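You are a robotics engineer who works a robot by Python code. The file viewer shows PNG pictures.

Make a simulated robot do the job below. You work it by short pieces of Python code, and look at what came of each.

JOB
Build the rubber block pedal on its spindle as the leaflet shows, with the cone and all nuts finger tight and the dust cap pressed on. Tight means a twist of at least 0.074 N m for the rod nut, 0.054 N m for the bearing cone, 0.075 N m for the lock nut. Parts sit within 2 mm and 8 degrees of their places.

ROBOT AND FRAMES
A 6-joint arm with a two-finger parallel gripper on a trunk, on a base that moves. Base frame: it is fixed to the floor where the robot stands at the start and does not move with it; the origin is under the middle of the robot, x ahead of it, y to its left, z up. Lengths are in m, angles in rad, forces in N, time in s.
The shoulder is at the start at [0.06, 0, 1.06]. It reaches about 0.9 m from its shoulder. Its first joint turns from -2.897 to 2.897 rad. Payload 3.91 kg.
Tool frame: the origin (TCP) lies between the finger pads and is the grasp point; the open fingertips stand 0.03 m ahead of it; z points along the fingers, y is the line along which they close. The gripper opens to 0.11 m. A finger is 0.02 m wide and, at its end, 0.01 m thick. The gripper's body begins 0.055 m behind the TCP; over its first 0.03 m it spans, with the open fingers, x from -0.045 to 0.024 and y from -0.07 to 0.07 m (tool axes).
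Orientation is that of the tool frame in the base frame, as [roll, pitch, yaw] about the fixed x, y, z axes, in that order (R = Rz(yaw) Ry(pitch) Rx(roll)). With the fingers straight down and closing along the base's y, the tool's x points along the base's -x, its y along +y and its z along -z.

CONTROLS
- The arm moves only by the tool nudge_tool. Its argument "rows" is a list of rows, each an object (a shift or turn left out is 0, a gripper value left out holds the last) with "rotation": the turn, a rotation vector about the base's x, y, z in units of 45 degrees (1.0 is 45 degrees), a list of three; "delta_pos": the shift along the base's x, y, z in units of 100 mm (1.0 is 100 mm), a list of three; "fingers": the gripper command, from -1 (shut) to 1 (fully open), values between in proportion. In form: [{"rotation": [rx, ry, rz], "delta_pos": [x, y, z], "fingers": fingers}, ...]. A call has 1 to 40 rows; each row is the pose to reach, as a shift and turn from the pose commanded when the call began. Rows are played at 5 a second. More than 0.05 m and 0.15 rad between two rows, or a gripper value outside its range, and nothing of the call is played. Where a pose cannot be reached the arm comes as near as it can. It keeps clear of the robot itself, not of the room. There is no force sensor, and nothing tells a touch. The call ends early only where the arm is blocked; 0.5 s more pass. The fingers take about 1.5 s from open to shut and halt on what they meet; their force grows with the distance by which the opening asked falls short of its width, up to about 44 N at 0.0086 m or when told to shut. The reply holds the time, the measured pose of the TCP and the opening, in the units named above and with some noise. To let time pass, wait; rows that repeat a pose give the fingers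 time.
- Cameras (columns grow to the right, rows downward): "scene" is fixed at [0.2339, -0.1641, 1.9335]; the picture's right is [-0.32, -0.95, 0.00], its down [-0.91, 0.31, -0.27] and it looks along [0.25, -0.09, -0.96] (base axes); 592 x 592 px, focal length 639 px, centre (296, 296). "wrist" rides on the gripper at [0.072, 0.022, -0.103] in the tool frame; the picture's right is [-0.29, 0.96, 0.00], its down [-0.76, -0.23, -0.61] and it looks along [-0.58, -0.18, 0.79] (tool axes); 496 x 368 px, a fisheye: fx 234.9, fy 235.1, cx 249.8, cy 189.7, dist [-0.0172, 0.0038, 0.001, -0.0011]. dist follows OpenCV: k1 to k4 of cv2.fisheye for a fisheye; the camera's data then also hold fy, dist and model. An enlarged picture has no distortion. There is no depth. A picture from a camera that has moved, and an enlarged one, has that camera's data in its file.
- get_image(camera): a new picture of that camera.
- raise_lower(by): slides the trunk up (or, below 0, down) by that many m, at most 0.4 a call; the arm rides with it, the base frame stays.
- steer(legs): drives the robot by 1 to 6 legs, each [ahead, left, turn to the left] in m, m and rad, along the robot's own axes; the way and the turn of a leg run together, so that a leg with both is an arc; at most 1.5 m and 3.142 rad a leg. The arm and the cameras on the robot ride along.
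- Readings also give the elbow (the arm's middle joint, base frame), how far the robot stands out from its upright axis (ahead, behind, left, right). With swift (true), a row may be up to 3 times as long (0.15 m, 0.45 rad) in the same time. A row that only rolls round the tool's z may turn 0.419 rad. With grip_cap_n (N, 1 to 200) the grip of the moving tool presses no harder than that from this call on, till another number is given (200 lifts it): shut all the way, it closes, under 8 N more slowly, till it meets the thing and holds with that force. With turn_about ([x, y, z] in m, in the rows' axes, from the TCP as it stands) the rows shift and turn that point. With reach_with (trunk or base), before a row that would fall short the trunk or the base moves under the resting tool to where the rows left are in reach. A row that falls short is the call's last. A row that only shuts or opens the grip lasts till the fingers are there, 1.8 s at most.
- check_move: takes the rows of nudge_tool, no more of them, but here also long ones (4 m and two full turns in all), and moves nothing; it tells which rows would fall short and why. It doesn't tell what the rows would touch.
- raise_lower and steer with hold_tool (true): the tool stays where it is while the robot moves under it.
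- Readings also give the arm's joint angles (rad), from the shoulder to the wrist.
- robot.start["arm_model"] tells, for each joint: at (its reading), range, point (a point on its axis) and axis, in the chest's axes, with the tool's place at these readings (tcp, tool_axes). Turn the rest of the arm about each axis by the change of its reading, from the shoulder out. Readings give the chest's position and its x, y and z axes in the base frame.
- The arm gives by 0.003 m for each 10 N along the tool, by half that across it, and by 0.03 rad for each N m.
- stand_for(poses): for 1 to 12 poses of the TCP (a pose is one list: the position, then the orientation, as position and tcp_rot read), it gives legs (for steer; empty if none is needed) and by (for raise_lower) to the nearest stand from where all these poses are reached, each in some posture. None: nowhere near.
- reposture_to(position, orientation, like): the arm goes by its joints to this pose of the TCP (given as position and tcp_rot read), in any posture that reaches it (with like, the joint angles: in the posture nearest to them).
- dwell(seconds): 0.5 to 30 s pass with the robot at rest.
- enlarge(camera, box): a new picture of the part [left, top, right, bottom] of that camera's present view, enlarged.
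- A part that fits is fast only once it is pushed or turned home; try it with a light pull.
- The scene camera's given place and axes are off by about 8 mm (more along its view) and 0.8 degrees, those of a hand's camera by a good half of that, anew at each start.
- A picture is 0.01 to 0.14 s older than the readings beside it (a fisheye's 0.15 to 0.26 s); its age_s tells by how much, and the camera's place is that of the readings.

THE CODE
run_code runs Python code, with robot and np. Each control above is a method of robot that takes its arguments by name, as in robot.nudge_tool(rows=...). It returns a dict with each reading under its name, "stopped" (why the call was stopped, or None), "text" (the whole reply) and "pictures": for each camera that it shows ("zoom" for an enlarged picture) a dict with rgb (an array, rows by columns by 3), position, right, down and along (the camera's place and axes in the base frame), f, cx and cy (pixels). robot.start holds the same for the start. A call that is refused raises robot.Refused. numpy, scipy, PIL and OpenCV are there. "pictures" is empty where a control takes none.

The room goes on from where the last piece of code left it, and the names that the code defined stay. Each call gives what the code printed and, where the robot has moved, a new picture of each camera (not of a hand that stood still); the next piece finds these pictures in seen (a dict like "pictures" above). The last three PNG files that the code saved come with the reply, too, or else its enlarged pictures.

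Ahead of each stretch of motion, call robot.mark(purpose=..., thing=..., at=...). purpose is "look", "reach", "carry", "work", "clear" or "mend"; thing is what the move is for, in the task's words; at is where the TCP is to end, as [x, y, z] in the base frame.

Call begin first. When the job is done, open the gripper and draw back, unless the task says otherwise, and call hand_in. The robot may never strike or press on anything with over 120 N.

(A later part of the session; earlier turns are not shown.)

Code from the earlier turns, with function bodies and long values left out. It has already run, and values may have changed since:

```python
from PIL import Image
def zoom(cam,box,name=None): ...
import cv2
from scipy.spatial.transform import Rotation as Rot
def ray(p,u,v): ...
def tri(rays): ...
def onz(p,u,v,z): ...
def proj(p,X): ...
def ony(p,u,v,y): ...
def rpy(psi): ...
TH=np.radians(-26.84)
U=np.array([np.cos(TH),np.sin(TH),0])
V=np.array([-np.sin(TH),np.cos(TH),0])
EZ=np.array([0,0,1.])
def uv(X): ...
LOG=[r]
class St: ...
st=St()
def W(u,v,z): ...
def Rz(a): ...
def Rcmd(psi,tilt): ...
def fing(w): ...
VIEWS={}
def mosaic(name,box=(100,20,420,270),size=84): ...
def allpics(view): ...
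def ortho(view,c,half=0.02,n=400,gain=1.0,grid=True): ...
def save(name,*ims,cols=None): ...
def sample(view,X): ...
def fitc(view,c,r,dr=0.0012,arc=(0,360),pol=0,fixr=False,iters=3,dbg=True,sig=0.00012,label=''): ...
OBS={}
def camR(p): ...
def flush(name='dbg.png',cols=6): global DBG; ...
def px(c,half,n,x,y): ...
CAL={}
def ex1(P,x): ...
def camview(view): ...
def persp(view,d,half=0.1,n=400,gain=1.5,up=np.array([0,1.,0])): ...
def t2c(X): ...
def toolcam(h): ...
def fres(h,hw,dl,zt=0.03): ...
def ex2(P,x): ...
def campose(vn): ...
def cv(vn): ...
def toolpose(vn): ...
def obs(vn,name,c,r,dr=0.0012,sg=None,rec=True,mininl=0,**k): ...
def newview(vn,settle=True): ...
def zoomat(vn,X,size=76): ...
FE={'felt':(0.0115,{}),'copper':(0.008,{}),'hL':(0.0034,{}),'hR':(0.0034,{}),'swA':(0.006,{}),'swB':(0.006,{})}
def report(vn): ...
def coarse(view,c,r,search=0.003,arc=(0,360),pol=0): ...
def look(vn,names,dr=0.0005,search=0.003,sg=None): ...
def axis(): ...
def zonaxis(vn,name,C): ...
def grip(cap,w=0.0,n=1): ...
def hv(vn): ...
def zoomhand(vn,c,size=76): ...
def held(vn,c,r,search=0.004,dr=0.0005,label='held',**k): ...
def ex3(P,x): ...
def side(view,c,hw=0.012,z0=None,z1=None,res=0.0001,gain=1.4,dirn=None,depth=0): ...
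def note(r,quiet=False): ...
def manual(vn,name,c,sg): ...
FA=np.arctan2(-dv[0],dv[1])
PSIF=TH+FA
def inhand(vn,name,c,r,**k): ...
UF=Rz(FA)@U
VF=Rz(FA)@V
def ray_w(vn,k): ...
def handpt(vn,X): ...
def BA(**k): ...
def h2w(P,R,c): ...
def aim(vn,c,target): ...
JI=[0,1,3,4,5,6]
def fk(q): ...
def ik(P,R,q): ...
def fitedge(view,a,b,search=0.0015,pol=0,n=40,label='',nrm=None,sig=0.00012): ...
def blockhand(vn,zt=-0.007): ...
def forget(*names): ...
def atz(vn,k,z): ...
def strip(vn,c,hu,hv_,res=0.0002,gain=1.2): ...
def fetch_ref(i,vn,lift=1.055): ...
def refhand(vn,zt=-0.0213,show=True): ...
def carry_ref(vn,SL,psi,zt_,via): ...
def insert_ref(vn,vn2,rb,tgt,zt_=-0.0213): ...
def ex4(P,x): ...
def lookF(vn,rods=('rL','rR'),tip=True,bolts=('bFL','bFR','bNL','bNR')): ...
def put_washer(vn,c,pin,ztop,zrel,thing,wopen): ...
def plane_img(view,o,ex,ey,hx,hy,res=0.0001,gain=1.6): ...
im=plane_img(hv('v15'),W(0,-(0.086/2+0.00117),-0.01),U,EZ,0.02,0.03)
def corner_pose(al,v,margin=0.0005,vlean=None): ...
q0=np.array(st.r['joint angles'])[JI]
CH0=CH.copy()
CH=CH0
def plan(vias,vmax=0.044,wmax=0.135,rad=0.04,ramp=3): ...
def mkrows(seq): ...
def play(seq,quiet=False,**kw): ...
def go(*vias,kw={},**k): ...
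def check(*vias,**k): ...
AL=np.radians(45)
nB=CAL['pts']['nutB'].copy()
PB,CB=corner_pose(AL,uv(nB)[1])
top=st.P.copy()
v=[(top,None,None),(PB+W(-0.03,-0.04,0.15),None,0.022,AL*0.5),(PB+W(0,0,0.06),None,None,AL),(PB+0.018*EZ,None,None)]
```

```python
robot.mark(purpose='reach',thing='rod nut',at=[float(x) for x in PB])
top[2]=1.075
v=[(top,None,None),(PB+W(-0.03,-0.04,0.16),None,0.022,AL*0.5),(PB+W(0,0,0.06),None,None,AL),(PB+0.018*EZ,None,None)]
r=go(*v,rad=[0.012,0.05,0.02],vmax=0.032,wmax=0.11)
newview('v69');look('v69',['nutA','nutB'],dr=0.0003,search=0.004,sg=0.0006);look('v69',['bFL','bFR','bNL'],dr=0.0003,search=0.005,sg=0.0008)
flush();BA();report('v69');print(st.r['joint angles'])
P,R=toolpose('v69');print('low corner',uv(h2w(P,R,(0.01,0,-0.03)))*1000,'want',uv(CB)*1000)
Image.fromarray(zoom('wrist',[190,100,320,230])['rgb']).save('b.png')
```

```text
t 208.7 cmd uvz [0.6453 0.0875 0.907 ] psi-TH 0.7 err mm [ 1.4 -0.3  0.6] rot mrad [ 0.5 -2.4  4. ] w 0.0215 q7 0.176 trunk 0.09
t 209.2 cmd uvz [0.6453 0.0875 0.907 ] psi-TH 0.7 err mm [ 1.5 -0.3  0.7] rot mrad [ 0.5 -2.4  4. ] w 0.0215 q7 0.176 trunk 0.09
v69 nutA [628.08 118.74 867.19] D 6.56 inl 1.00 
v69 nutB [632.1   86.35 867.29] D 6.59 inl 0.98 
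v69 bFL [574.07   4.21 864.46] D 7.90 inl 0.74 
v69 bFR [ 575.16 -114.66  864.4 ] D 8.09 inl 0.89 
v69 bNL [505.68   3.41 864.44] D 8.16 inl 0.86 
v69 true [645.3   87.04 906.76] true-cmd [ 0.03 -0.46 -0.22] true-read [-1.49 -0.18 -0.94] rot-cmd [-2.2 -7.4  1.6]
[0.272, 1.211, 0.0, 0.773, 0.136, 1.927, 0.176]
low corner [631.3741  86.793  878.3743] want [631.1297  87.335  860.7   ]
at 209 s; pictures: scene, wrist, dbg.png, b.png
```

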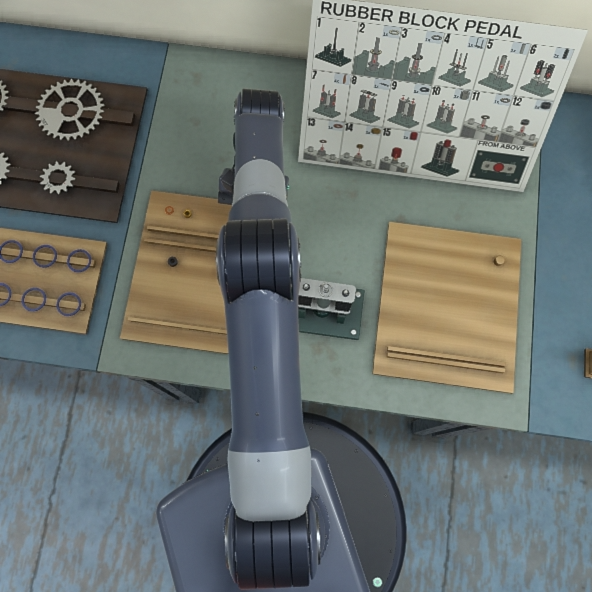

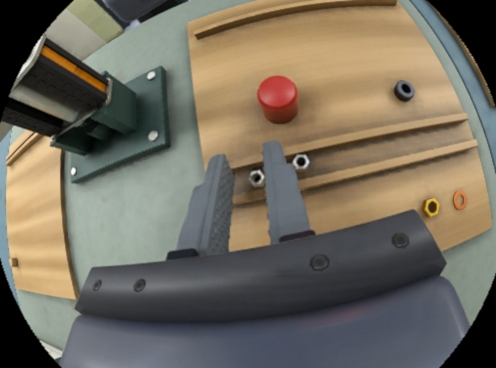

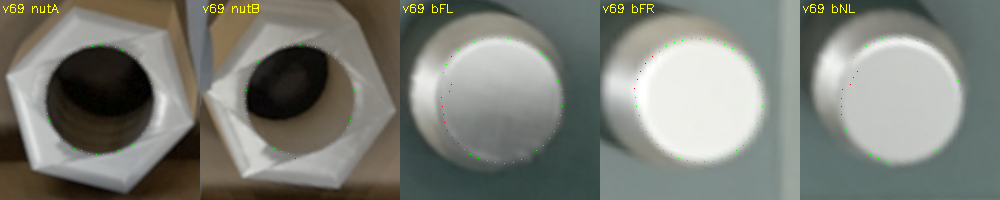

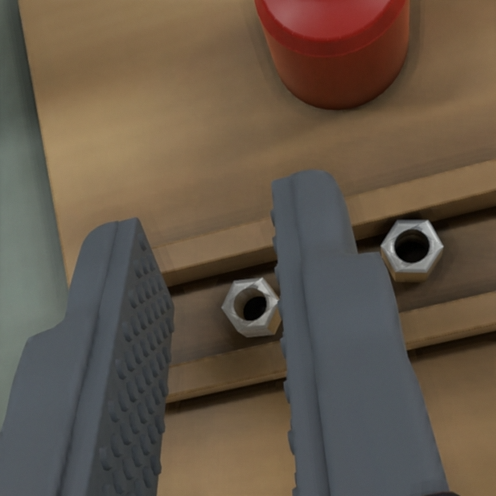

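```python
for c in [(0.578,0.113,0.88),(0.578,0.221,0.865),(0.682,0.214,0.862)]: zoomat('v69',W(*c))
t=aim('v69',(0.01,0,-0.03),CB+0.0005*EZ)
r=go((t+0.012*EZ,None,None),(t,None,None),vmax=0.005,rad=0.001,ramp=2)
r=grip(8)
FE.pop('nutB')
newview('v70');look('v70',['nutA'],dr=0.0003,search=0.003,sg=0.0006);look('v70',['bFL','bFR','bNL'],dr=0.0003,search=0.005,sg=0.0008);DBG=[]
BA();report('v70');zoomat('v70',nB)
P,R=toolpose('v70');print('low corner',uv(h2w(P,R,(0.01,0,-0.03)))*1000)
save('a.png',ortho(cv('v70'),uv(nB),0.016,500,gain=1.3))
```

```text
t 210.7 cmd uvz [0.645  0.088  0.8898] psi-TH 0.7 err mm [0.9 1.  0.2] rot mrad [ 0.5 -2.4  4. ] w 0.0215 q7 0.175 trunk 0.09
t 212.3 cmd uvz [0.645  0.088  0.8898] psi-TH 0.7 err mm [ 1.4  0.3 -0.5] rot mrad [-2.5 -0.4  3.9] w 0.0109 q7 0.178 trunk 0.09
t 212.8 cmd uvz [0.645  0.088  0.8898] psi-TH 0.7 err mm [ 1.5  0.4 -0.5] rot mrad [-1.9  1.6  5.2] w 0.0109 q7 0.178 trunk 0.09
v70 nutA [627.13 120.19 867.17] D 6.61 inl 1.00 
v70 bFL [573.4    5.2  864.51] D 7.93 inl 0.74 
v70 bFR [ 574.88 -113.68  864.46] D 8.10 inl 0.91 
v70 bNL [504.69   4.18 864.49] D 8.21 inl 0.84 
v70 true [645.55  88.48 889.19] true-cmd [ 0.52  0.44 -0.62] true-read [-0.97  0.05 -0.11] rot-cmd [-3.1 -2.5  2.4]
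low corner [631.4809  88.1951 860.8685]
at 213 s; pictures: scene, wrist, a.png
```

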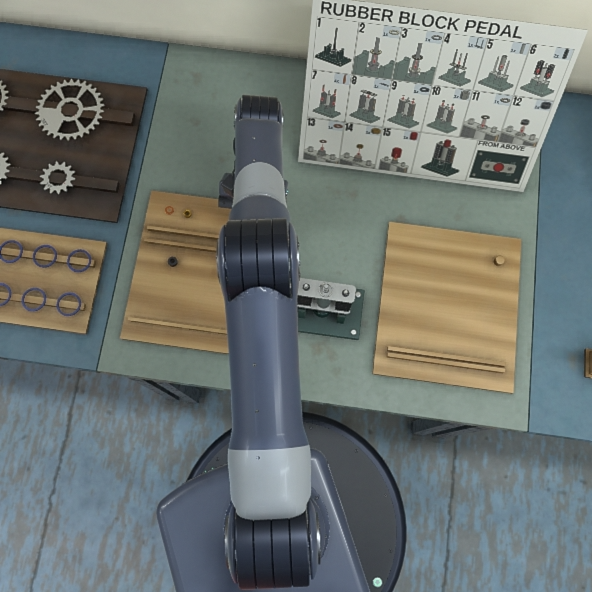

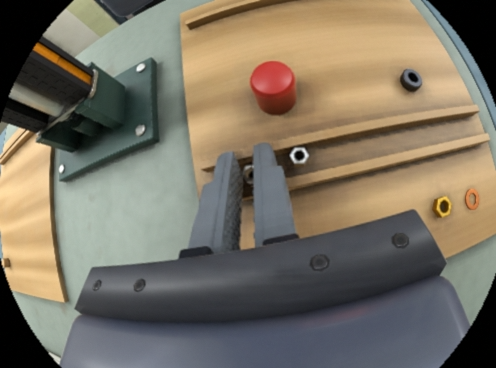

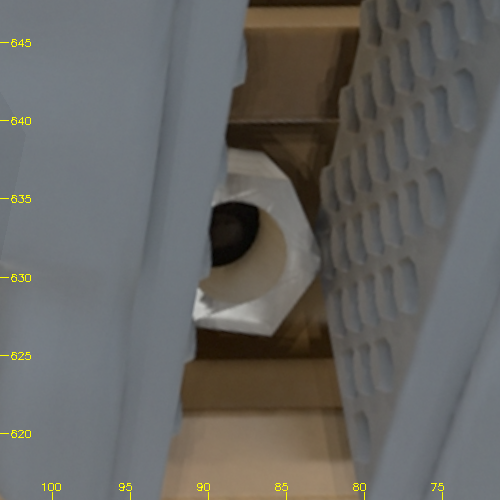

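```python
SPOT=W(0.575,0.168,0.8672)
P70,R70=toolpose('v70');nh=handpt('v70',W(0.6321,0.0883,0.8672));print(nh*1000)
robot.mark(purpose='carry',thing='rod nut',at=[float(x) for x in (SPOT+(P70-W(0.6321,0.0883,0.8672)))])
r=go((st.P+0.016*EZ,None,None),vmax=0.006,ramp=2)
newview('v71');zoomhand('v71',nh)
def tiltimg(vn,ref,c,half=0.012,n=400,gain=1.3):
    """in-hand ortho of the plane that was horizontal at view ref"""
    p,R=campose(ref);out=[]
    for q in allpics(VIEWS[vn]):
        q=dict(q);q.update(position=p,right=R[:,0],down=R[:,1],along=R[:,2]);out.append(q)
    return ortho(dict(base=out[-1],z=out[:-1]),c,half,n,gain=gain)
save('a.png',tiltimg('v70','v70',(0.6321,0.0883,0.8672)),tiltimg('v71','v70',(0.6321,0.0883,0.8672)))
```

```text
[  5.9738   0.0763 -25.074 ]
t 214.3 cmd uvz [0.645  0.088  0.9058] psi-TH 0.7 err mm [ 1.3  0.7 -1.9] rot mrad [-2.6  1.6  2.9] w 0.0109 q7 0.18 trunk 0.09
t 214.8 cmd uvz [0.645  0.088  0.9058] psi-TH 0.7 err mm [ 1.3  0.7 -1.9] rot mrad [-2.6  1.6  3.9] w 0.0109 q7 0.18 trunk 0.09
at 215 s; pictures: scene, wrist, a.png
```

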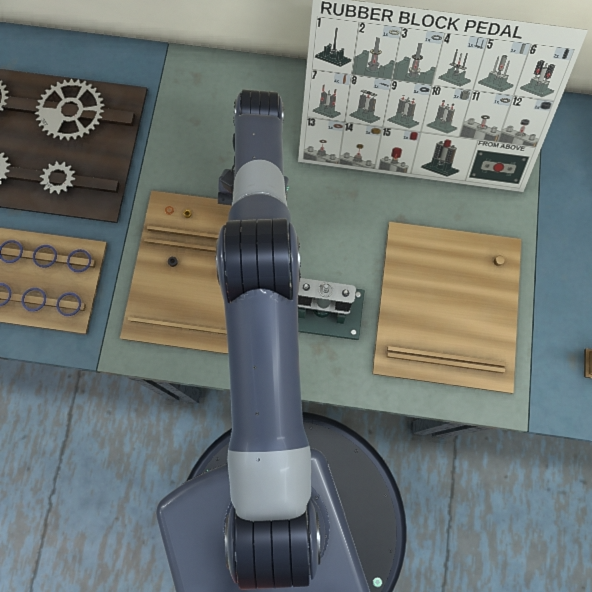

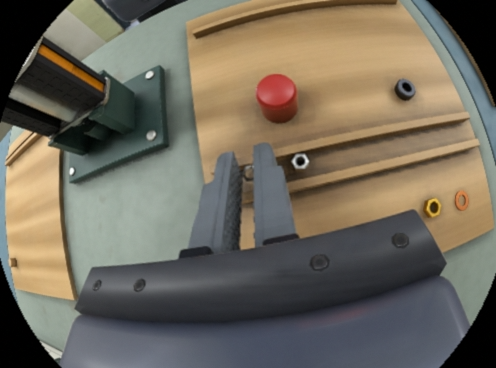

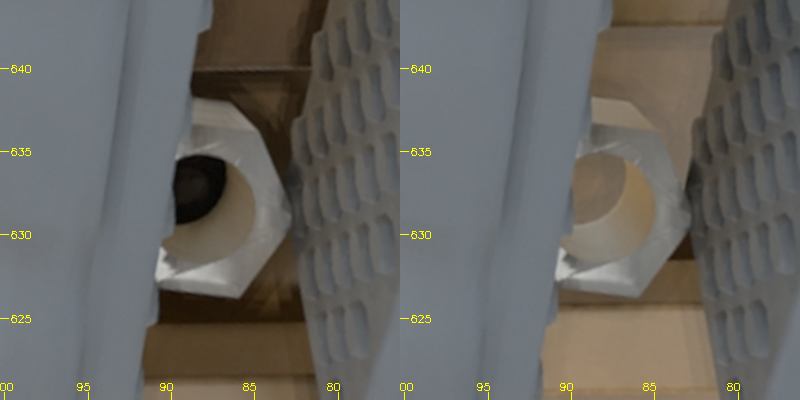

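```python
dst=VIEWS['v70']['rec']['cP']+(SPOT-W(0.6321,0.0883,0.8672))-0.0005*EZ
r=go((st.P+0.022*EZ,None,None),(dst+0.036*EZ,None,None),(dst+0.004*EZ,None,None),(dst,None,None),vmax=0.016,rad=[0.015,0.02,0.001],ramp=3.5)
r=play([(st.P.copy(),st.psi,0.022)])
newview('v72');zoomat('v72',SPOT);look('v72',['bFL','bFR','bNL'],dr=0.0003,search=0.005,sg=0.0008);look('v72',['nutA'],dr=0.0003,search=0.003,sg=0.0008);flush()
BA();report('v72')
save('a.png',ortho(cv('v72'),uv(SPOT),0.016,500,gain=1.3))
```

```text
t 217.8 cmd uvz [0.5879 0.1677 0.8893] psi-TH 0.7 err mm [1.7 1.  1.2] rot mrad [-2.6  1.6  2.9] w 0.0109 q7 0.293 trunk 0.09
t 218.3 cmd uvz [0.5879 0.1677 0.8893] psi-TH 0.7 err mm [ 1.1 -0.6 -0. ] rot mrad [-1.8  1.6  1.2] w 0.0216 q7 0.291 trunk 0.09
t 218.8 cmd uvz [0.5879 0.1677 0.8893] psi-TH 0.7 err mm [ 1.5  0.6 -0.6] rot mrad [-1.9  1.6  2.2] w 0.0216 q7 0.291 trunk 0.09
v72 bFL [574.15   6.67 864.55] D 7.94 inl 0.83 
v72 bFR [ 575.64 -110.46  864.5 ] D 8.59 inl 0.44 SKIP
v72 bNL [506.45   5.5  864.53] D 7.95 inl 0.92 
v72 nutA [630.85 118.75 867.33] D 6.50 inl 0.42 SKIP
v72 true [588.21 167.46 888.33] true-cmd [ 0.28 -0.27 -0.98] true-read [-1.18 -0.88 -0.37] rot-cmd [-3.3 -1.8  2.7]
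at 219 s; pictures: scene, wrist, dbg.png, a.png
```

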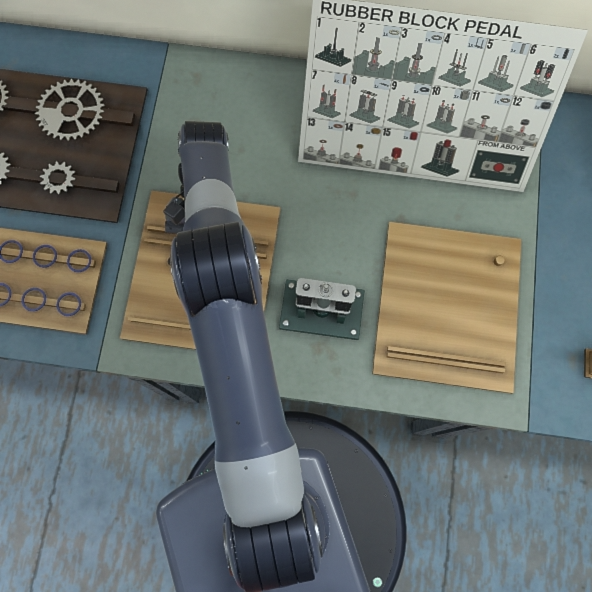

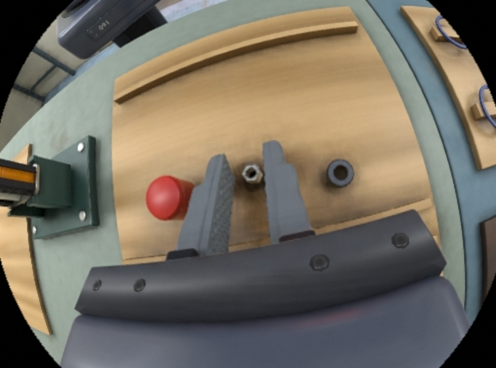

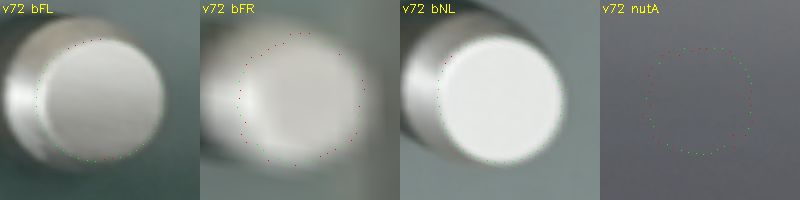

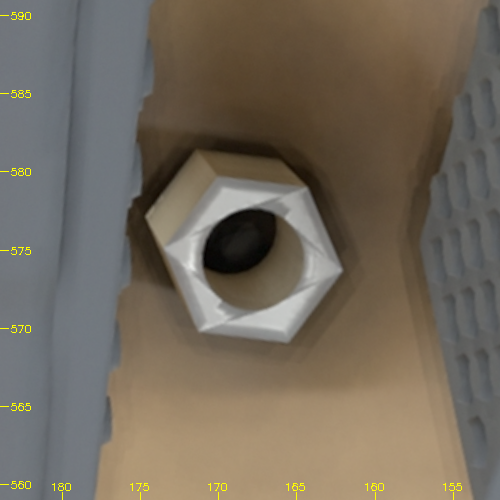

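```python
def upright(vn,N,psi1,ztip=0.8612):
    off=toolpose(vn)[0]-st.P
    T0=h2w(st.P,Rcmd(st.psi,st.al*VF),(0,0,-0.03));T1=np.r_[N[:2],ztip]-off*[1,1,0.3]
    n=10;seq=[]
    for k in range(1,n+1):
        s=0.5-0.5*np.cos(np.pi*k/n);al=st.al*(1-s);psi=st.psi+(psi1-st.psi)*s**1.5
        T=T0+(T1-T0)*s;T[2]=T1[2]+(T0[2]-T1[2])*np.sin(al)/np.sin(st.al)+0.0015*np.sin(np.pi*s)
        R=Rcmd(psi,al*VF);seq.append((T-R@[0,0,0.03],psi,st.w,al))
    return play(seq)
N1=W(0.5744,0.1677,0.8672)
robot.mark(purpose='reach',thing='rod nut',at=[float(N1[0]),float(N1[1]),0.891])
upright('v72',N1,TH+np.radians(22.3))
newview('v73');zoomhand('v73',(0,0,-0.024));look('v73',['bFL','bNL'],dr=0.0003,search=0.005,sg=0.0008)
BA();report('v73');hp=handpt('v73',N1);print(hp*1000)
c,_=held('v73',hp,0.00323,search=0.002,dr=0.0003);flush()
save('a.png',ortho(hv('v73'),(0,0,hp[2]),0.014,500,gain=1.3))
```

```text
t 221.2 cmd uvz [0.5741 0.168  0.8915] psi-TH 22.3 err mm [ 0.  -1.  -0.7] rot mrad [ 0.6 -3.   1.6] w 0.0216 q7 0.075 trunk 0.09
t 221.7 cmd uvz [0.5741 0.168  0.8915] psi-TH 22.3 err mm [ 0.2 -0.8 -0.7] rot mrad [-0.2 -1.2  1.6] w 0.0216 q7 0.075 trunk 0.09
v73 bFL [574.26   5.75 864.53] D 8.08 inl 0.79 
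v73 bNL [506.02   4.97 864.52] D 8.00 inl 0.89 
v73 true [574.07 167.49 891.25] true-cmd [-0.04 -0.49 -0.24] true-read [-0.2   0.29  0.45] rot-cmd [ 3.  -6.2 -0.6]
[  0.2194   0.0636 -24.0548]
held [  0.74   0.1  -24.05] D 6.51 inl 0.91
at 222 s; pictures: scene, wrist, dbg.png, a.png
```

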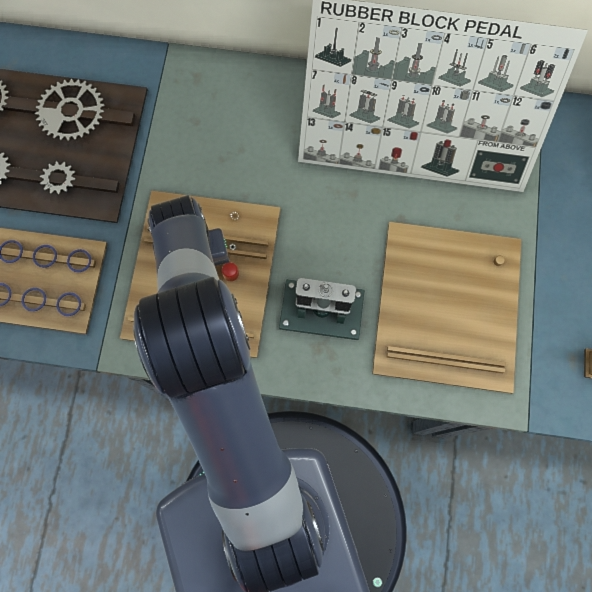

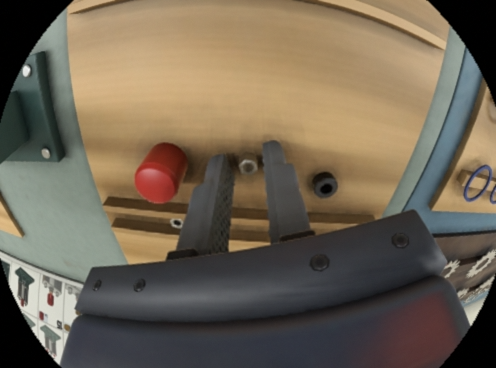

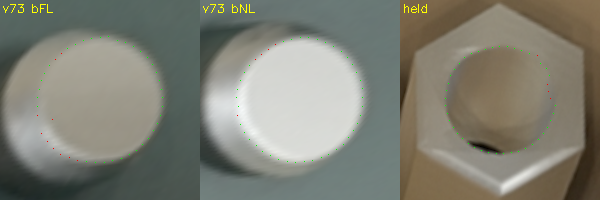

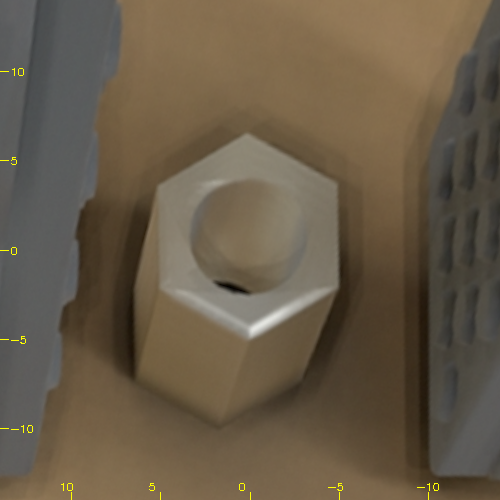

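```python
def hand_dir(c): return Rcmd(st.psi,st.tilt)@np.array([-c[0],c[1],-c[2]])
r=go((st.P+hand_dir((0.0007,0,0)),None,None),vmax=0.002,ramp=1)
r=grip(12)
newview('v74');zoomhand('v74',(0,0,-0.024))
im0=ortho(hv('v74'),(0,0,-0.024),0.012,400,gain=1.3)
rL=atz('v66','rL',0.99405);CAL['pts']['rL']=rL.copy();CAL['pts']['rR']=atz('v66','rR',0.99405)
def azim(P): return np.arctan2(P[1]-(CH[1]),P[0]-(CH[0]+0.06))
PS0=azim(rL)+2.86;print(np.degrees(PS0-TH))
robot.mark(purpose='carry',thing='rod nut',at=[float(rL[0]),float(rL[1]),1.025])
v=[(st.P+0.07*EZ,st.psi+0.2,None),(np.r_[rL[:2]+0.09*V[:2]+0.01*U[:2],1.06],PS0-0.8,None),(np.r_[rL[:2],1.062],PS0-0.1,None),(np.r_[rL[:2],1.044],PS0,None)]
print(check(*v,rad=[0.04,0.04,0.008],vmax=0.035))
r=go(*v,rad=[0.04,0.04,0.008],vmax=0.035)
forget('rL','rR')
newview('v75');lookF('v75');zoomhand('v75',(0,0,-0.024));flush()
save('a.png',im0,ortho(hv('v75'),(0,0,-0.024),0.012,400,gain=1.3))
Image.fromarray(zoom('wrist',[205,105,295,195])['rgb']).save('b.png')
```

```text
t 222.1 cmd uvz [0.5748 0.1682 0.8915] psi-TH 22.3 err mm [0.7 0.3 1.3] rot mrad [-0.2 -1.2  0.6] w 0.0216 q7 0.077 trunk 0.09
t 223.6 cmd uvz [0.5748 0.1682 0.8915] psi-TH 22.3 err mm [0.9 0.8 0.8] rot mrad [-3.2  0.9 -1.4] w 0.0095 q7 0.079 trunk 0.09
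t 224.1 cmd uvz [0.5748 0.1682 0.8915] psi-TH 22.3 err mm [0.9 0.9 0.8] rot mrad [-3.2  0.9 -1.4] w 0.0095 q7 0.08 trunk 0.09
165.20288572472123
every row is in reach
t 229.2 cmd uvz [ 0.5409 -0.0232  1.044 ] psi-TH 165.2 err mm [ 0.5 -0.1 -0.6] rot mrad [-0.8  3.3  5.7] w 0.0095 q7 -2.859 trunk 0.09
t 229.7 cmd uvz [ 0.5409 -0.0232  1.044 ] psi-TH 165.2 err mm [ 0.5 -0.1 -0.5] rot mrad [-0.8  3.3  5.7] w 0.0095 q7 -2.859 trunk 0.09
v75 bFL [573.93   4.55 864.53] D 8.00 inl 0.83 
v75 bFR [ 575.26 -113.33  864.48] D 7.86 inl 0.99 
v75 bNL [507.34   7.11 864.52] D 8.44 inl 0.34 SKIP
v75 bNR [ 504.63 -110.55  864.5 ] D 8.50 inl 0.33 SKIP
v75 tip [ 540.79  -53.74 1007.1 ] D 5.91 inl 0.96 
v75 rL [540.84 -23.21 994.05] D 4.00 inl 0.96 
v75 rR [540.68 -85.   994.05] D 4.00 inl 1.00 
v75 true [ 539.99  -22.95 1042.42] true-cmd [-0.89  0.2  -1.58] true-read [-1.44  0.3  -1.08] rot-cmd [-0.1  5.   2.4]
rL [540.86 -23.23 994.05]
rR [540.7  -85.01 994.05]
at 230 s; pictures: scene, wrist, dbg.png, a.png, b.png
```

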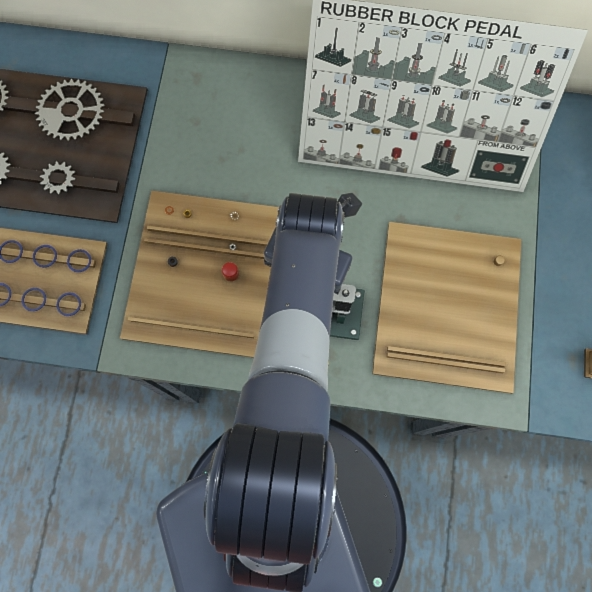

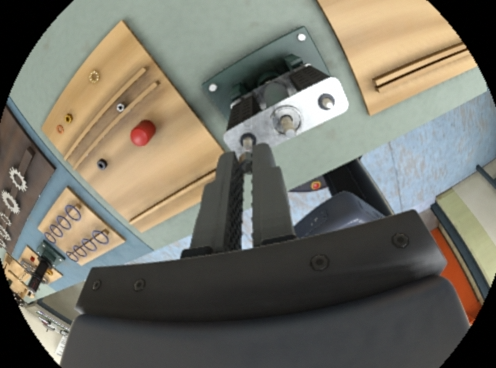

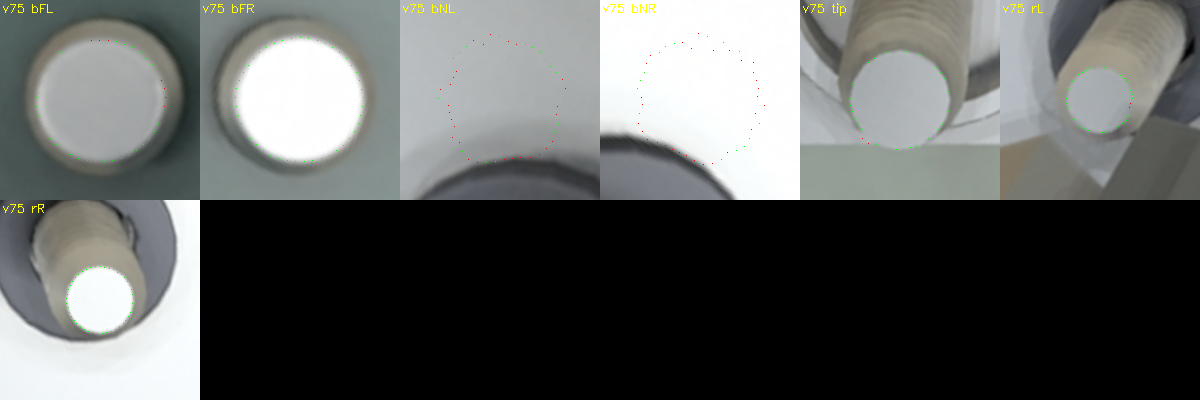

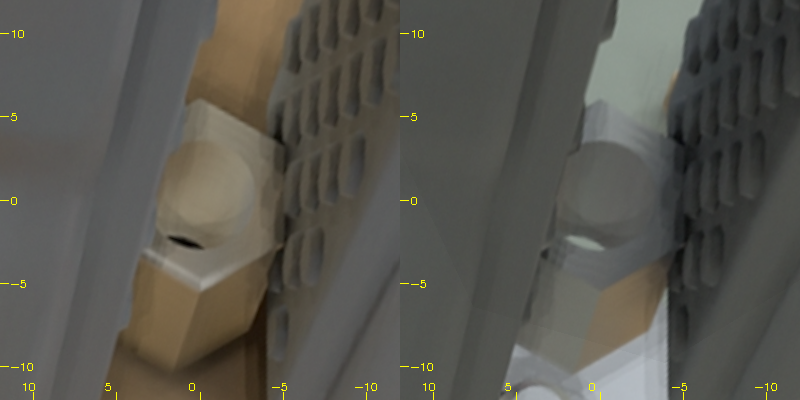

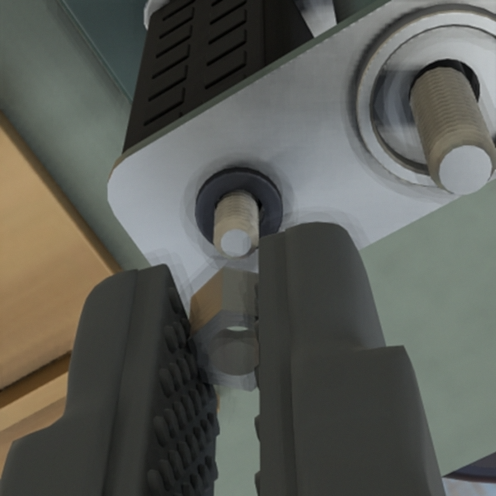

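```python
rL=atz('v75','rL',0.99405);nb=(0.0003,0,-0.034)
t=aim('v75',nb,rL+0.002*EZ)
r=go((t+0.004*EZ,None,None),(t,None,None),(t-0.005*EZ,None,None),vmax=0.003,rad=0.001,ramp=2)
def visible(vn,X,margin=0.003):
    """rough test that the fingers, body and outer plate do not hide X"""
    p,_=campose(vn);P,R=toolpose(vn);w=LOG[-1]['width']
    s=np.linspace(0.02,0.98,200)[:,None];Q=p+s*(X-p);T=(Q-P)@R
    th=np.where(T[:,2]>0.008,0.012,0.018)
    if np.any((np.abs(T[:,0])<0.010+margin)&(np.abs(T[:,1])>w/2-margin)&(np.abs(T[:,1])<w/2+th+margin)&(T[:,2]<0.03)&(T[:,2]>-0.06)): return False
    if np.any((T[:,0]<0.026)&(T[:,0]>-0.047)&(np.abs(T[:,1])<0.072)&(T[:,2]<-0.053)&(T[:,2]>-0.09)): return False
    if X[2]<0.98:
        D=Q-CAL['pts']['tip']
        if np.any((np.abs(D@UF)<0.014+margin)&(np.abs(D@VF)<0.046+margin)&(Q[:,2]<0.984)&(Q[:,2]>0.9)): return False
    return True
def lookF(vn,rods=('rL','rR'),tip=True,quiet=False):
    look(vn,[k for k in('bFL','bFR','bNL','bNR') if visible(vn,CAL['pts'][k])],dr=0.0003)
    BA()
    if tip and visible(vn,CAL['pts']['tip'],0.001): look(vn,['tip'],dr=0.0003,search=0.0015)
    look(vn,[k for k in rods if visible(vn,CAL['pts'][k],0.001)],dr=0.0002,search=0.0015)
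    BA();o=report(vn)
    for k in rods:
        if (vn,k) in OBS: print(k,np.round(uv(atz(vn,k,0.99405))*1000,2))
    return o
forget('rL','rR')
newview('v76');lookF('v76',rods=('rR',));zoomhand('v76',(0,0,-0.024));flush()
print('nut bottom',uv(h2w(*toolpose('v76'),nb))*1000)
save('a.png',ortho(hv('v76'),(0,0,-0.024),0.012,400,gain=1.3))
Image.fromarray(zoom('wrist',[205,105,295,195])['rgb']).save('b.png')
```

```text
t 231.4 cmd uvz [ 0.5422 -0.0235  1.0266] psi-TH 165.2 err mm [0.8 0.3 0.1] rot mrad [-0.8  3.3  4.7] w 0.0095 q7 -2.861 trunk 0.09
t 231.9 cmd uvz [ 0.5422 -0.0235  1.0266] psi-TH 165.2 err mm [0.5 0.4 0.2] rot mrad [-0.8  3.3  4.7] w 0.0095 q7 -2.861 trunk 0.09
v76 bFL [573.46   5.53 864.51] D 7.99 inl 0.79 
v76 bFR [ 574.79 -112.48  864.47] D 7.87 inl 0.94 
v76 tip [ 540.79  -53.51 1007.12] D 5.91 inl 0.94 
v76 rR [540.65 -84.81 994.05] D 4.00 inl 1.00 
v76 true [ 541.44  -23.53 1026.77] true-cmd [-0.78 -0.02  0.14] true-read [-1.28 -0.37 -0.03] rot-cmd [-0.4  5.4  3. ]
rR [540.69 -84.99 994.05]
nut bottom [540.9686 -23.4644 992.7738]
at 232 s; pictures: scene, wrist, dbg.png, a.png, b.png
```

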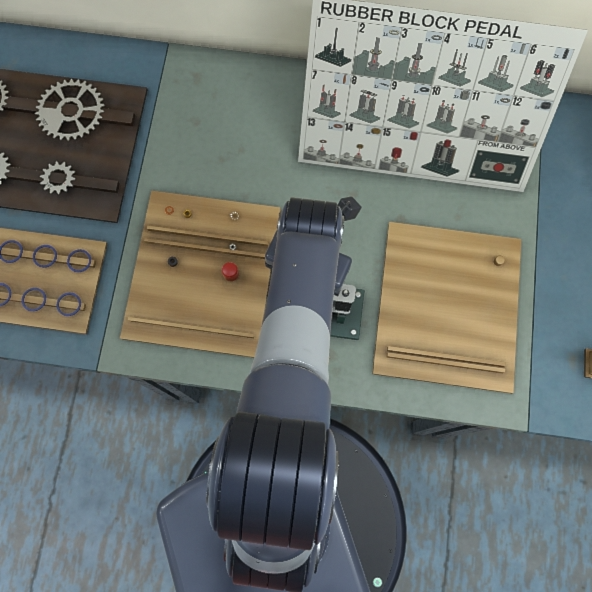

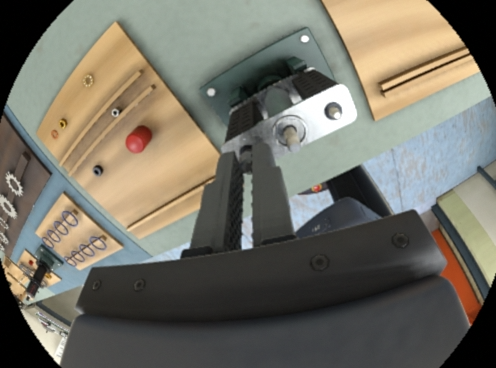

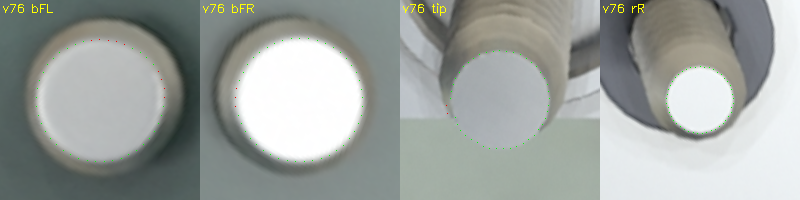

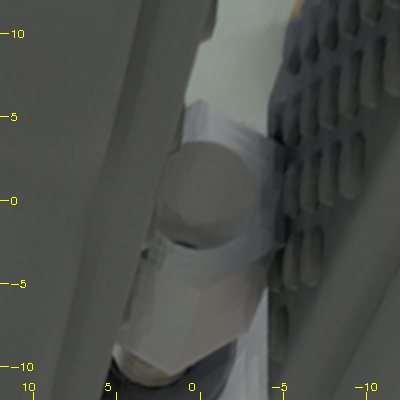

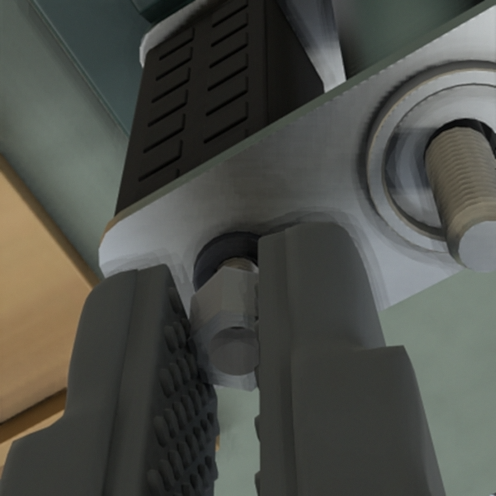

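```python
A_=[];b_=[];names=[]
for vn in VIEWS:
    if vn not in CAL['poses'] or vn in('scene','v0','v1'): continue
    rec=VIEWS[vn]['rec'];P,R=toolpose(vn)
    if np.linalg.norm(rec['ctilt'])>0 or abs(uv(P)[1]+0.054)>0.06 or sum(k[0]==vn for k in OBS)<3: continue
    d=uv(P-rec['cP'])*1000;a=rec['cpsi']-TH
    A_+=[[1,0,np.cos(a),-np.sin(a)],[0,1,np.sin(a),np.cos(a)]];b_+=[d[0],d[1]];names.append((vn,round(np.degrees(a)),np.round(d,1)))
x,*_=np.linalg.lstsq(np.array(A_),np.array(b_),rcond=None);res=np.array(A_)@x-b_
print(x,res.std(),np.sqrt(np.diag(np.linalg.inv(np.array(A_).T@np.array(A_))))*res.std())
print(np.mean([n[2][2] for n in names]),np.std([n[2][2] for n in names]))
print(toolcam(CAL['h'])[0],CAL['h']*1000)
```

```text
[-0.1394 -0.2914  0.2966  0.1883] 0.5526549947762118 [0.0969 0.0969 0.0969 0.0969]
-0.3194444444444444 0.6068220700430713
[ 0.0697  0.0224 -0.0949] [ 1.0891 -3.2408  7.6681  2.2332  0.5333 -7.3282]
at 232 s; pictures: none, as the robot has not moved
```

```python
def turnseq(dpsi,dz=0.0,ecc=(0,0),step=0.3,w=None,dxy=np.zeros(3)):
    T=abs(dpsi)/step;n=max(1,int(np.ceil(T)))
    while True:
        k=np.arange(n);sp=np.minimum(1,np.minimum((k+0.8)/2.2,(n-k-0.3)/2.2))
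        if sp.sum()>=T: break
        n+=1
    s=np.cumsum(sp)/sp.sum();e=np.array([-ecc[0],ecc[1],0]);e0=Rcmd(st.psi,st.tilt)@e
    return [(st.P+e0-Rcmd(st.psi+dpsi*x,st.tilt)@e+dz*x*EZ+dxy*min(1,3*x),st.psi+dpsi*x,st.w if w is None else w) for x in s]
robot.mark(purpose='work',thing='rod nut',at=[float(x) for x in st.P])
r=play(turnseq(-np.radians(330),-0.0009,(0.00055,0),step=0.25,dxy=W(-0.0001,0.0002,0)))
forget('rL','rR')
newview('v77');lookF('v77',rods=('rR',));zoomhand('v77',(0,0,-0.024));flush()
print('nut bottom',uv(h2w(*toolpose('v77'),nb))*1000)
save('a.png',ortho(hv('v77'),(0,0,-0.024),0.012,400,gain=1.3))
Image.fromarray(zoom('wrist',[205,105,295,195])['rgb']).save('b.png')
```

```text
t 237.3 cmd uvz [ 0.5421 -0.023   1.0257] psi-TH -164.8 err mm [ 0.8  1.1 -1.4] rot mrad [2.  2.6 0.1] w 0.0095 q7 2.899 trunk 0.09
t 237.8 cmd uvz [ 0.5421 -0.023   1.0257] psi-TH -164.8 err mm [ 0.8  1.1 -1.4] rot mrad [2.  2.6 1.1] w 0.0095 q7 2.897 trunk 0.09
v77 bFL [574.16   4.68 864.53] D 8.05 inl 0.80 
v77 bFR [ 575.67 -113.15  864.49] D 7.85 inl 1.00 
v77 tip [ 540.83  -53.71 1007.1 ] D 5.92 inl 1.00 
v77 rR [540.84 -84.92 994.05] D 4.00 inl 1.00 
v77 true [ 541.57  -23.25 1024.55] true-cmd [-0.55 -0.23 -1.18] true-read [-1.33 -1.31  0.25] rot-cmd [1.8 5.4 1.8]
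rR [540.83 -84.96 994.05]
nut bottom [541.0937 -23.2714 990.5513]
at 238 s; pictures: scene, wrist, dbg.png, a.png, b.png
```

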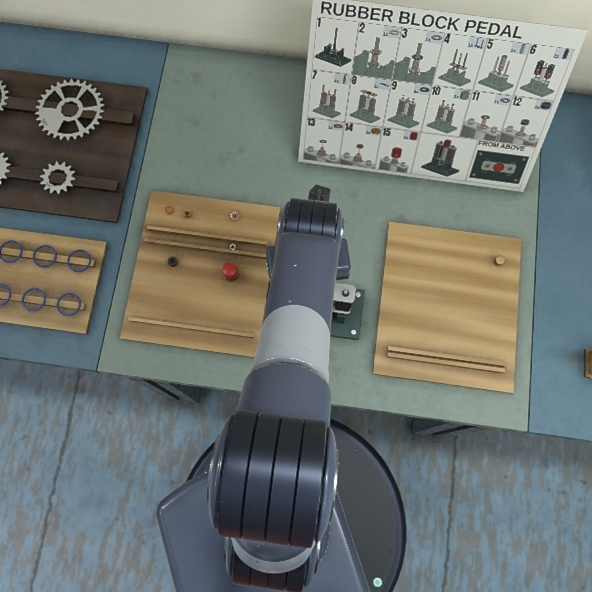

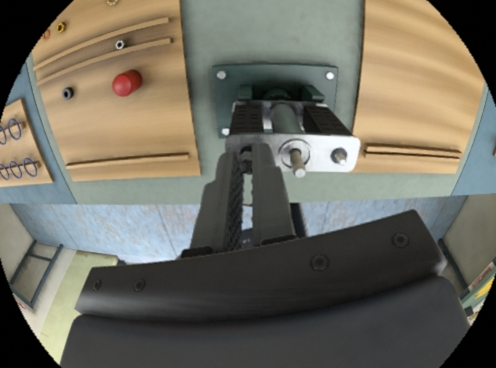

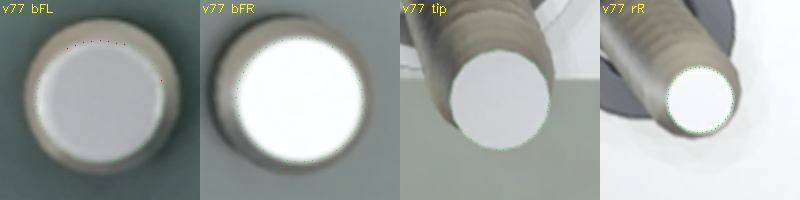

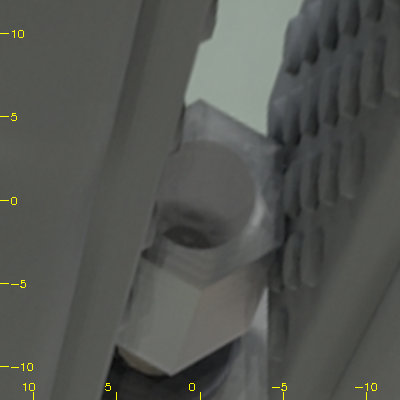

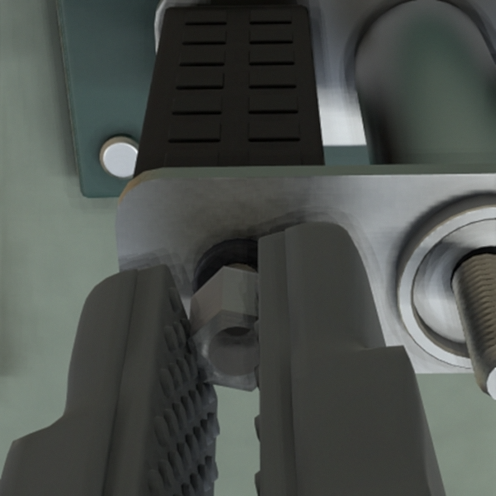

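```python
def nuthand(vn,zt,r=0.00323,show=True):
    zoomhand(vn,(0,0,zt));return ortho(hv(vn),(0,0,zt),0.012,400,gain=1.3)
seq=[(st.P.copy(),st.psi,0.016)]+turnseq(np.radians(300),0,(0.00055,0),step=0.40,w=0.016)
r=play(seq)
forget('rL','rR')
newview('v78');lookF('v78',rods=('rR',));DBG=[]
print('nut bottom if unmoved',uv(h2w(*toolpose('v78'),nb))*1000)
N=W(0.5409,-0.0232,1.00055);hp=handpt('v78',N);print(hp*1000)
zoomhand('v78',hp)
c,_=held('v78',hp,0.00323,search=0.0015,dr=0.0003);flush()
save('a.png',ortho(hv('v78'),(0,0,hp[2]),0.012,500,gain=1.3))
Image.fromarray(zoom('wrist',[205,105,295,195])['rgb']).save('b.png')
```

```text
t 241.6 cmd uvz [ 0.542  -0.0236  1.0257] psi-TH 135.2 err mm [ 1.1 -0.2  0.5] rot mrad [-1.1  5.4  1.3] w 0.0162 q7 -2.335 trunk 0.09
t 242.1 cmd uvz [ 0.542  -0.0236  1.0257] psi-TH 135.2 err mm [ 1.2 -0.3  0.4] rot mrad [-1.8  4.7 -1.7] w 0.0162 q7 -2.332 trunk 0.09
v78 bFL [575.57   4.17 864.52] D 7.85 inl 0.82 
v78 bFR [ 576.89 -113.61  864.48] D 7.77 inl 0.91 
v78 tip [ 540.92  -54.01 1007.06] D 5.90 inl 0.93 
v78 rR [540.87 -85.18 994.05] D 4.00 inl 1.00 
v78 true [ 541.98  -23.6  1024.81] true-cmd [ 0.   -0.05 -0.92] true-read [-1.19  0.22 -1.29] rot-cmd [-0.3  6.8 -1.4]
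rR [540.79 -85.   994.05]
nut bottom if unmoved [541.5387 -23.4011 990.8124]
[  0.9395   0.3573 -24.2669]
held [ -0.06   0.44 -24.27] D 6.45 inl 1.00
at 242 s; pictures: scene, wrist, dbg.png, a.png, b.png
```

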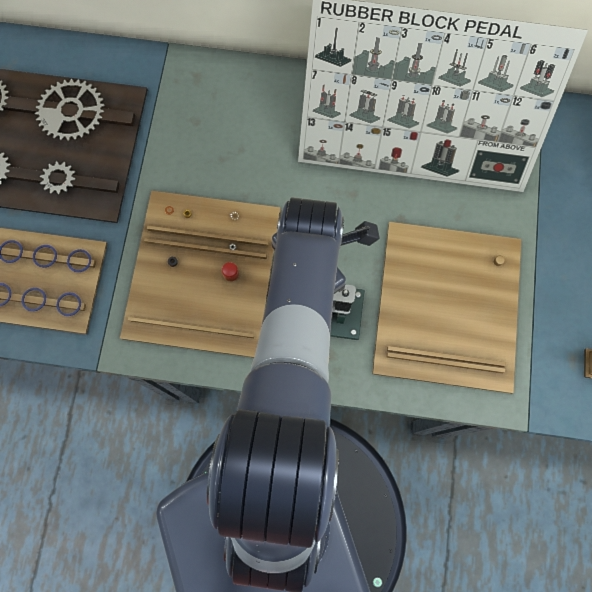

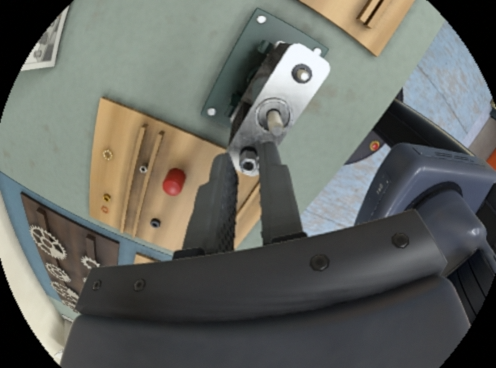

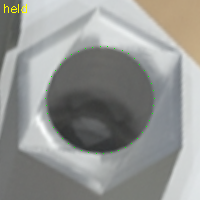

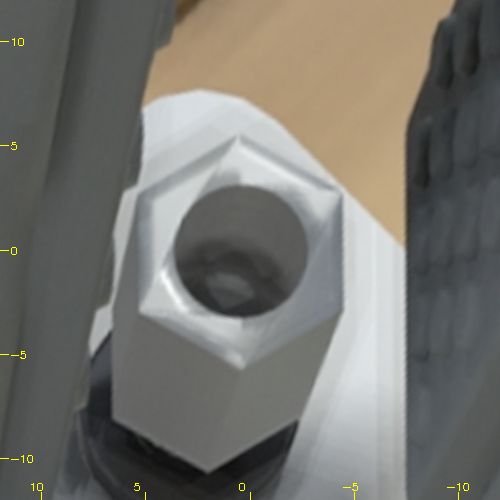

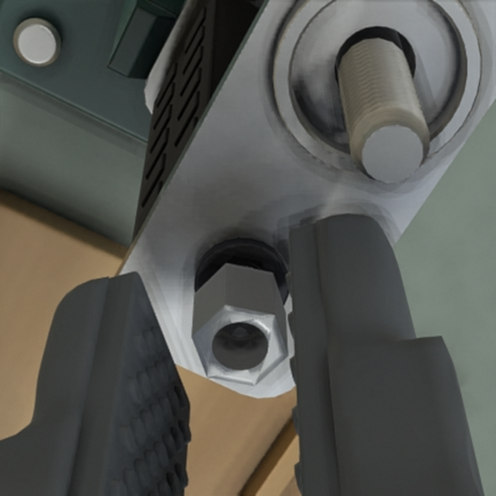

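```python
def onaxis(vn,c,axisxy):
    P,R=toolpose(vn);p,_=campose(vn);d=h2w(P,R,c)-p;t=((axisxy-p)[:2]@d[:2])/(d[:2]@d[:2]);X=p+t*d
    return X
print(uv(onaxis('v78',c,N))*1000)
# hexagon flats for scale
for vn,zt,c0 in [('v73',-0.02405,(0.00074,0.0001)),('v78',-0.02427,(-0.00006,0.00044))]:
    h=hv(vn)
    a,b=fitedge(h,(c0[0]-0.002,c0[1]-0.005,zt),(c0[0]+0.002,c0[1]-0.005,zt),search=0.0005,label='right flat')
save('a.png',side(cv('v78'),uv(N),z0=0.976,z1=1.012,res=0.00005,hw=0.01),side(cv('v77'),uv(N),z0=0.976,z1=1.012,res=0.00005,hw=0.01),side(cv('v75'),uv(N),z0=0.976,z1=1.012,res=0.00005,hw=0.01))
```

```text
[541.0846 -23.1011 998.9592]
right flat mid [  0.74  -4.94 -24.05] turn 0.61 deg inl 1.00
right flat mid [ -0.06  -4.48 -24.27] turn 0.57 deg inl 1.00
at 242 s; pictures: a.png
```

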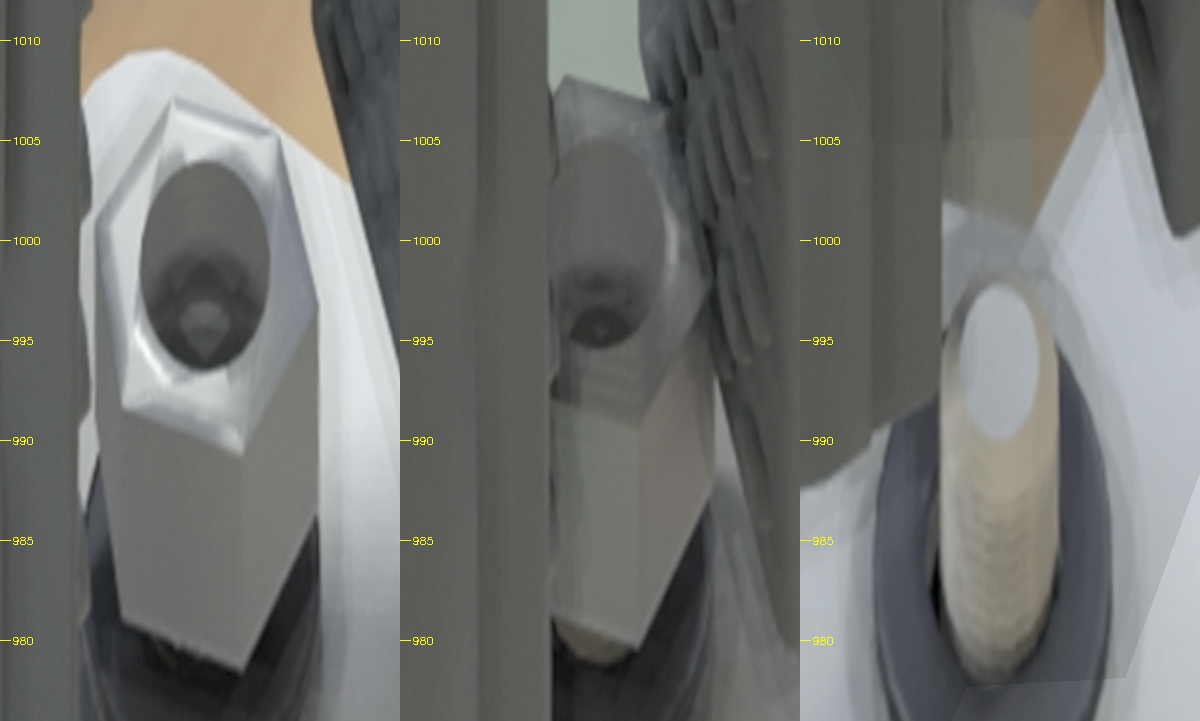

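```python
N=W(0.5409,-0.0232,0.9988)
t=aim('v78',(-0.00025,0,-0.0238),N)
seq=[(st.P+(t-st.P)*0.5,st.psi,st.w),(t,st.psi,st.w),(t,st.psi,0.0)]
r=play(seq,grip_cap_n=12)
seq=[(st.P-0.0008*EZ,st.psi,0.0)]
P_=st.P.copy();st.P=seq[0][0].copy();seq+=turnseq(-np.radians(300),-0.0010,step=0.3);st.P=P_
r=play(seq)
forget('rL','rR')
newview('v79');lookF('v79',rods=('rR',));zoomhand('v79',(0,0,-0.024));DBG=[]
save('a.png',ortho(hv('v79'),(0,0,-0.0238),0.012,720,gain=1.3),side(cv('v79'),uv(N),z0=0.976,z1=1.012,res=0.00005,hw=0.01)[:720])
```

```text
t 243.4 cmd uvz [ 0.5409 -0.023   1.0235] psi-TH 135.2 err mm [ 0.9 -0.   0.4] rot mrad [-1.7 -2.5 -2.7] w 0.0095 q7 -2.328 trunk 0.09
t 248.0 cmd uvz [ 0.5409 -0.023   1.0217] psi-TH -164.8 err mm [0.9 0.3 1.2] rot mrad [ 5.5 -2.7 -2.9] w 0.0094 q7 2.902 trunk 0.09
t 248.5 cmd uvz [ 0.5409 -0.023   1.0217] psi-TH -164.8 err mm [0.9 0.3 1.2] rot mrad [ 5.5 -2.7 -2.9] w 0.0094 q7 2.902 trunk 0.09
v79 bFL [573.69   5.16 864.47] D 8.07 inl 0.81 
v79 bFR [ 575.14 -112.66  864.43] D 7.87 inl 1.00 
v79 tip [ 540.83  -53.79 1007.06] D 5.91 inl 1.00 
v79 rR [540.72 -85.06 994.05] D 4.00 inl 1.00 
v79 true [ 540.41  -23.35 1022.07] true-cmd [-0.47 -0.38  0.34] true-read [-1.37 -0.72 -0.83] rot-cmd [ 3.5  0.5 -5.8]
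rR [540.73 -85.06 994.05]
at 248 s; pictures: scene, wrist, a.png
```

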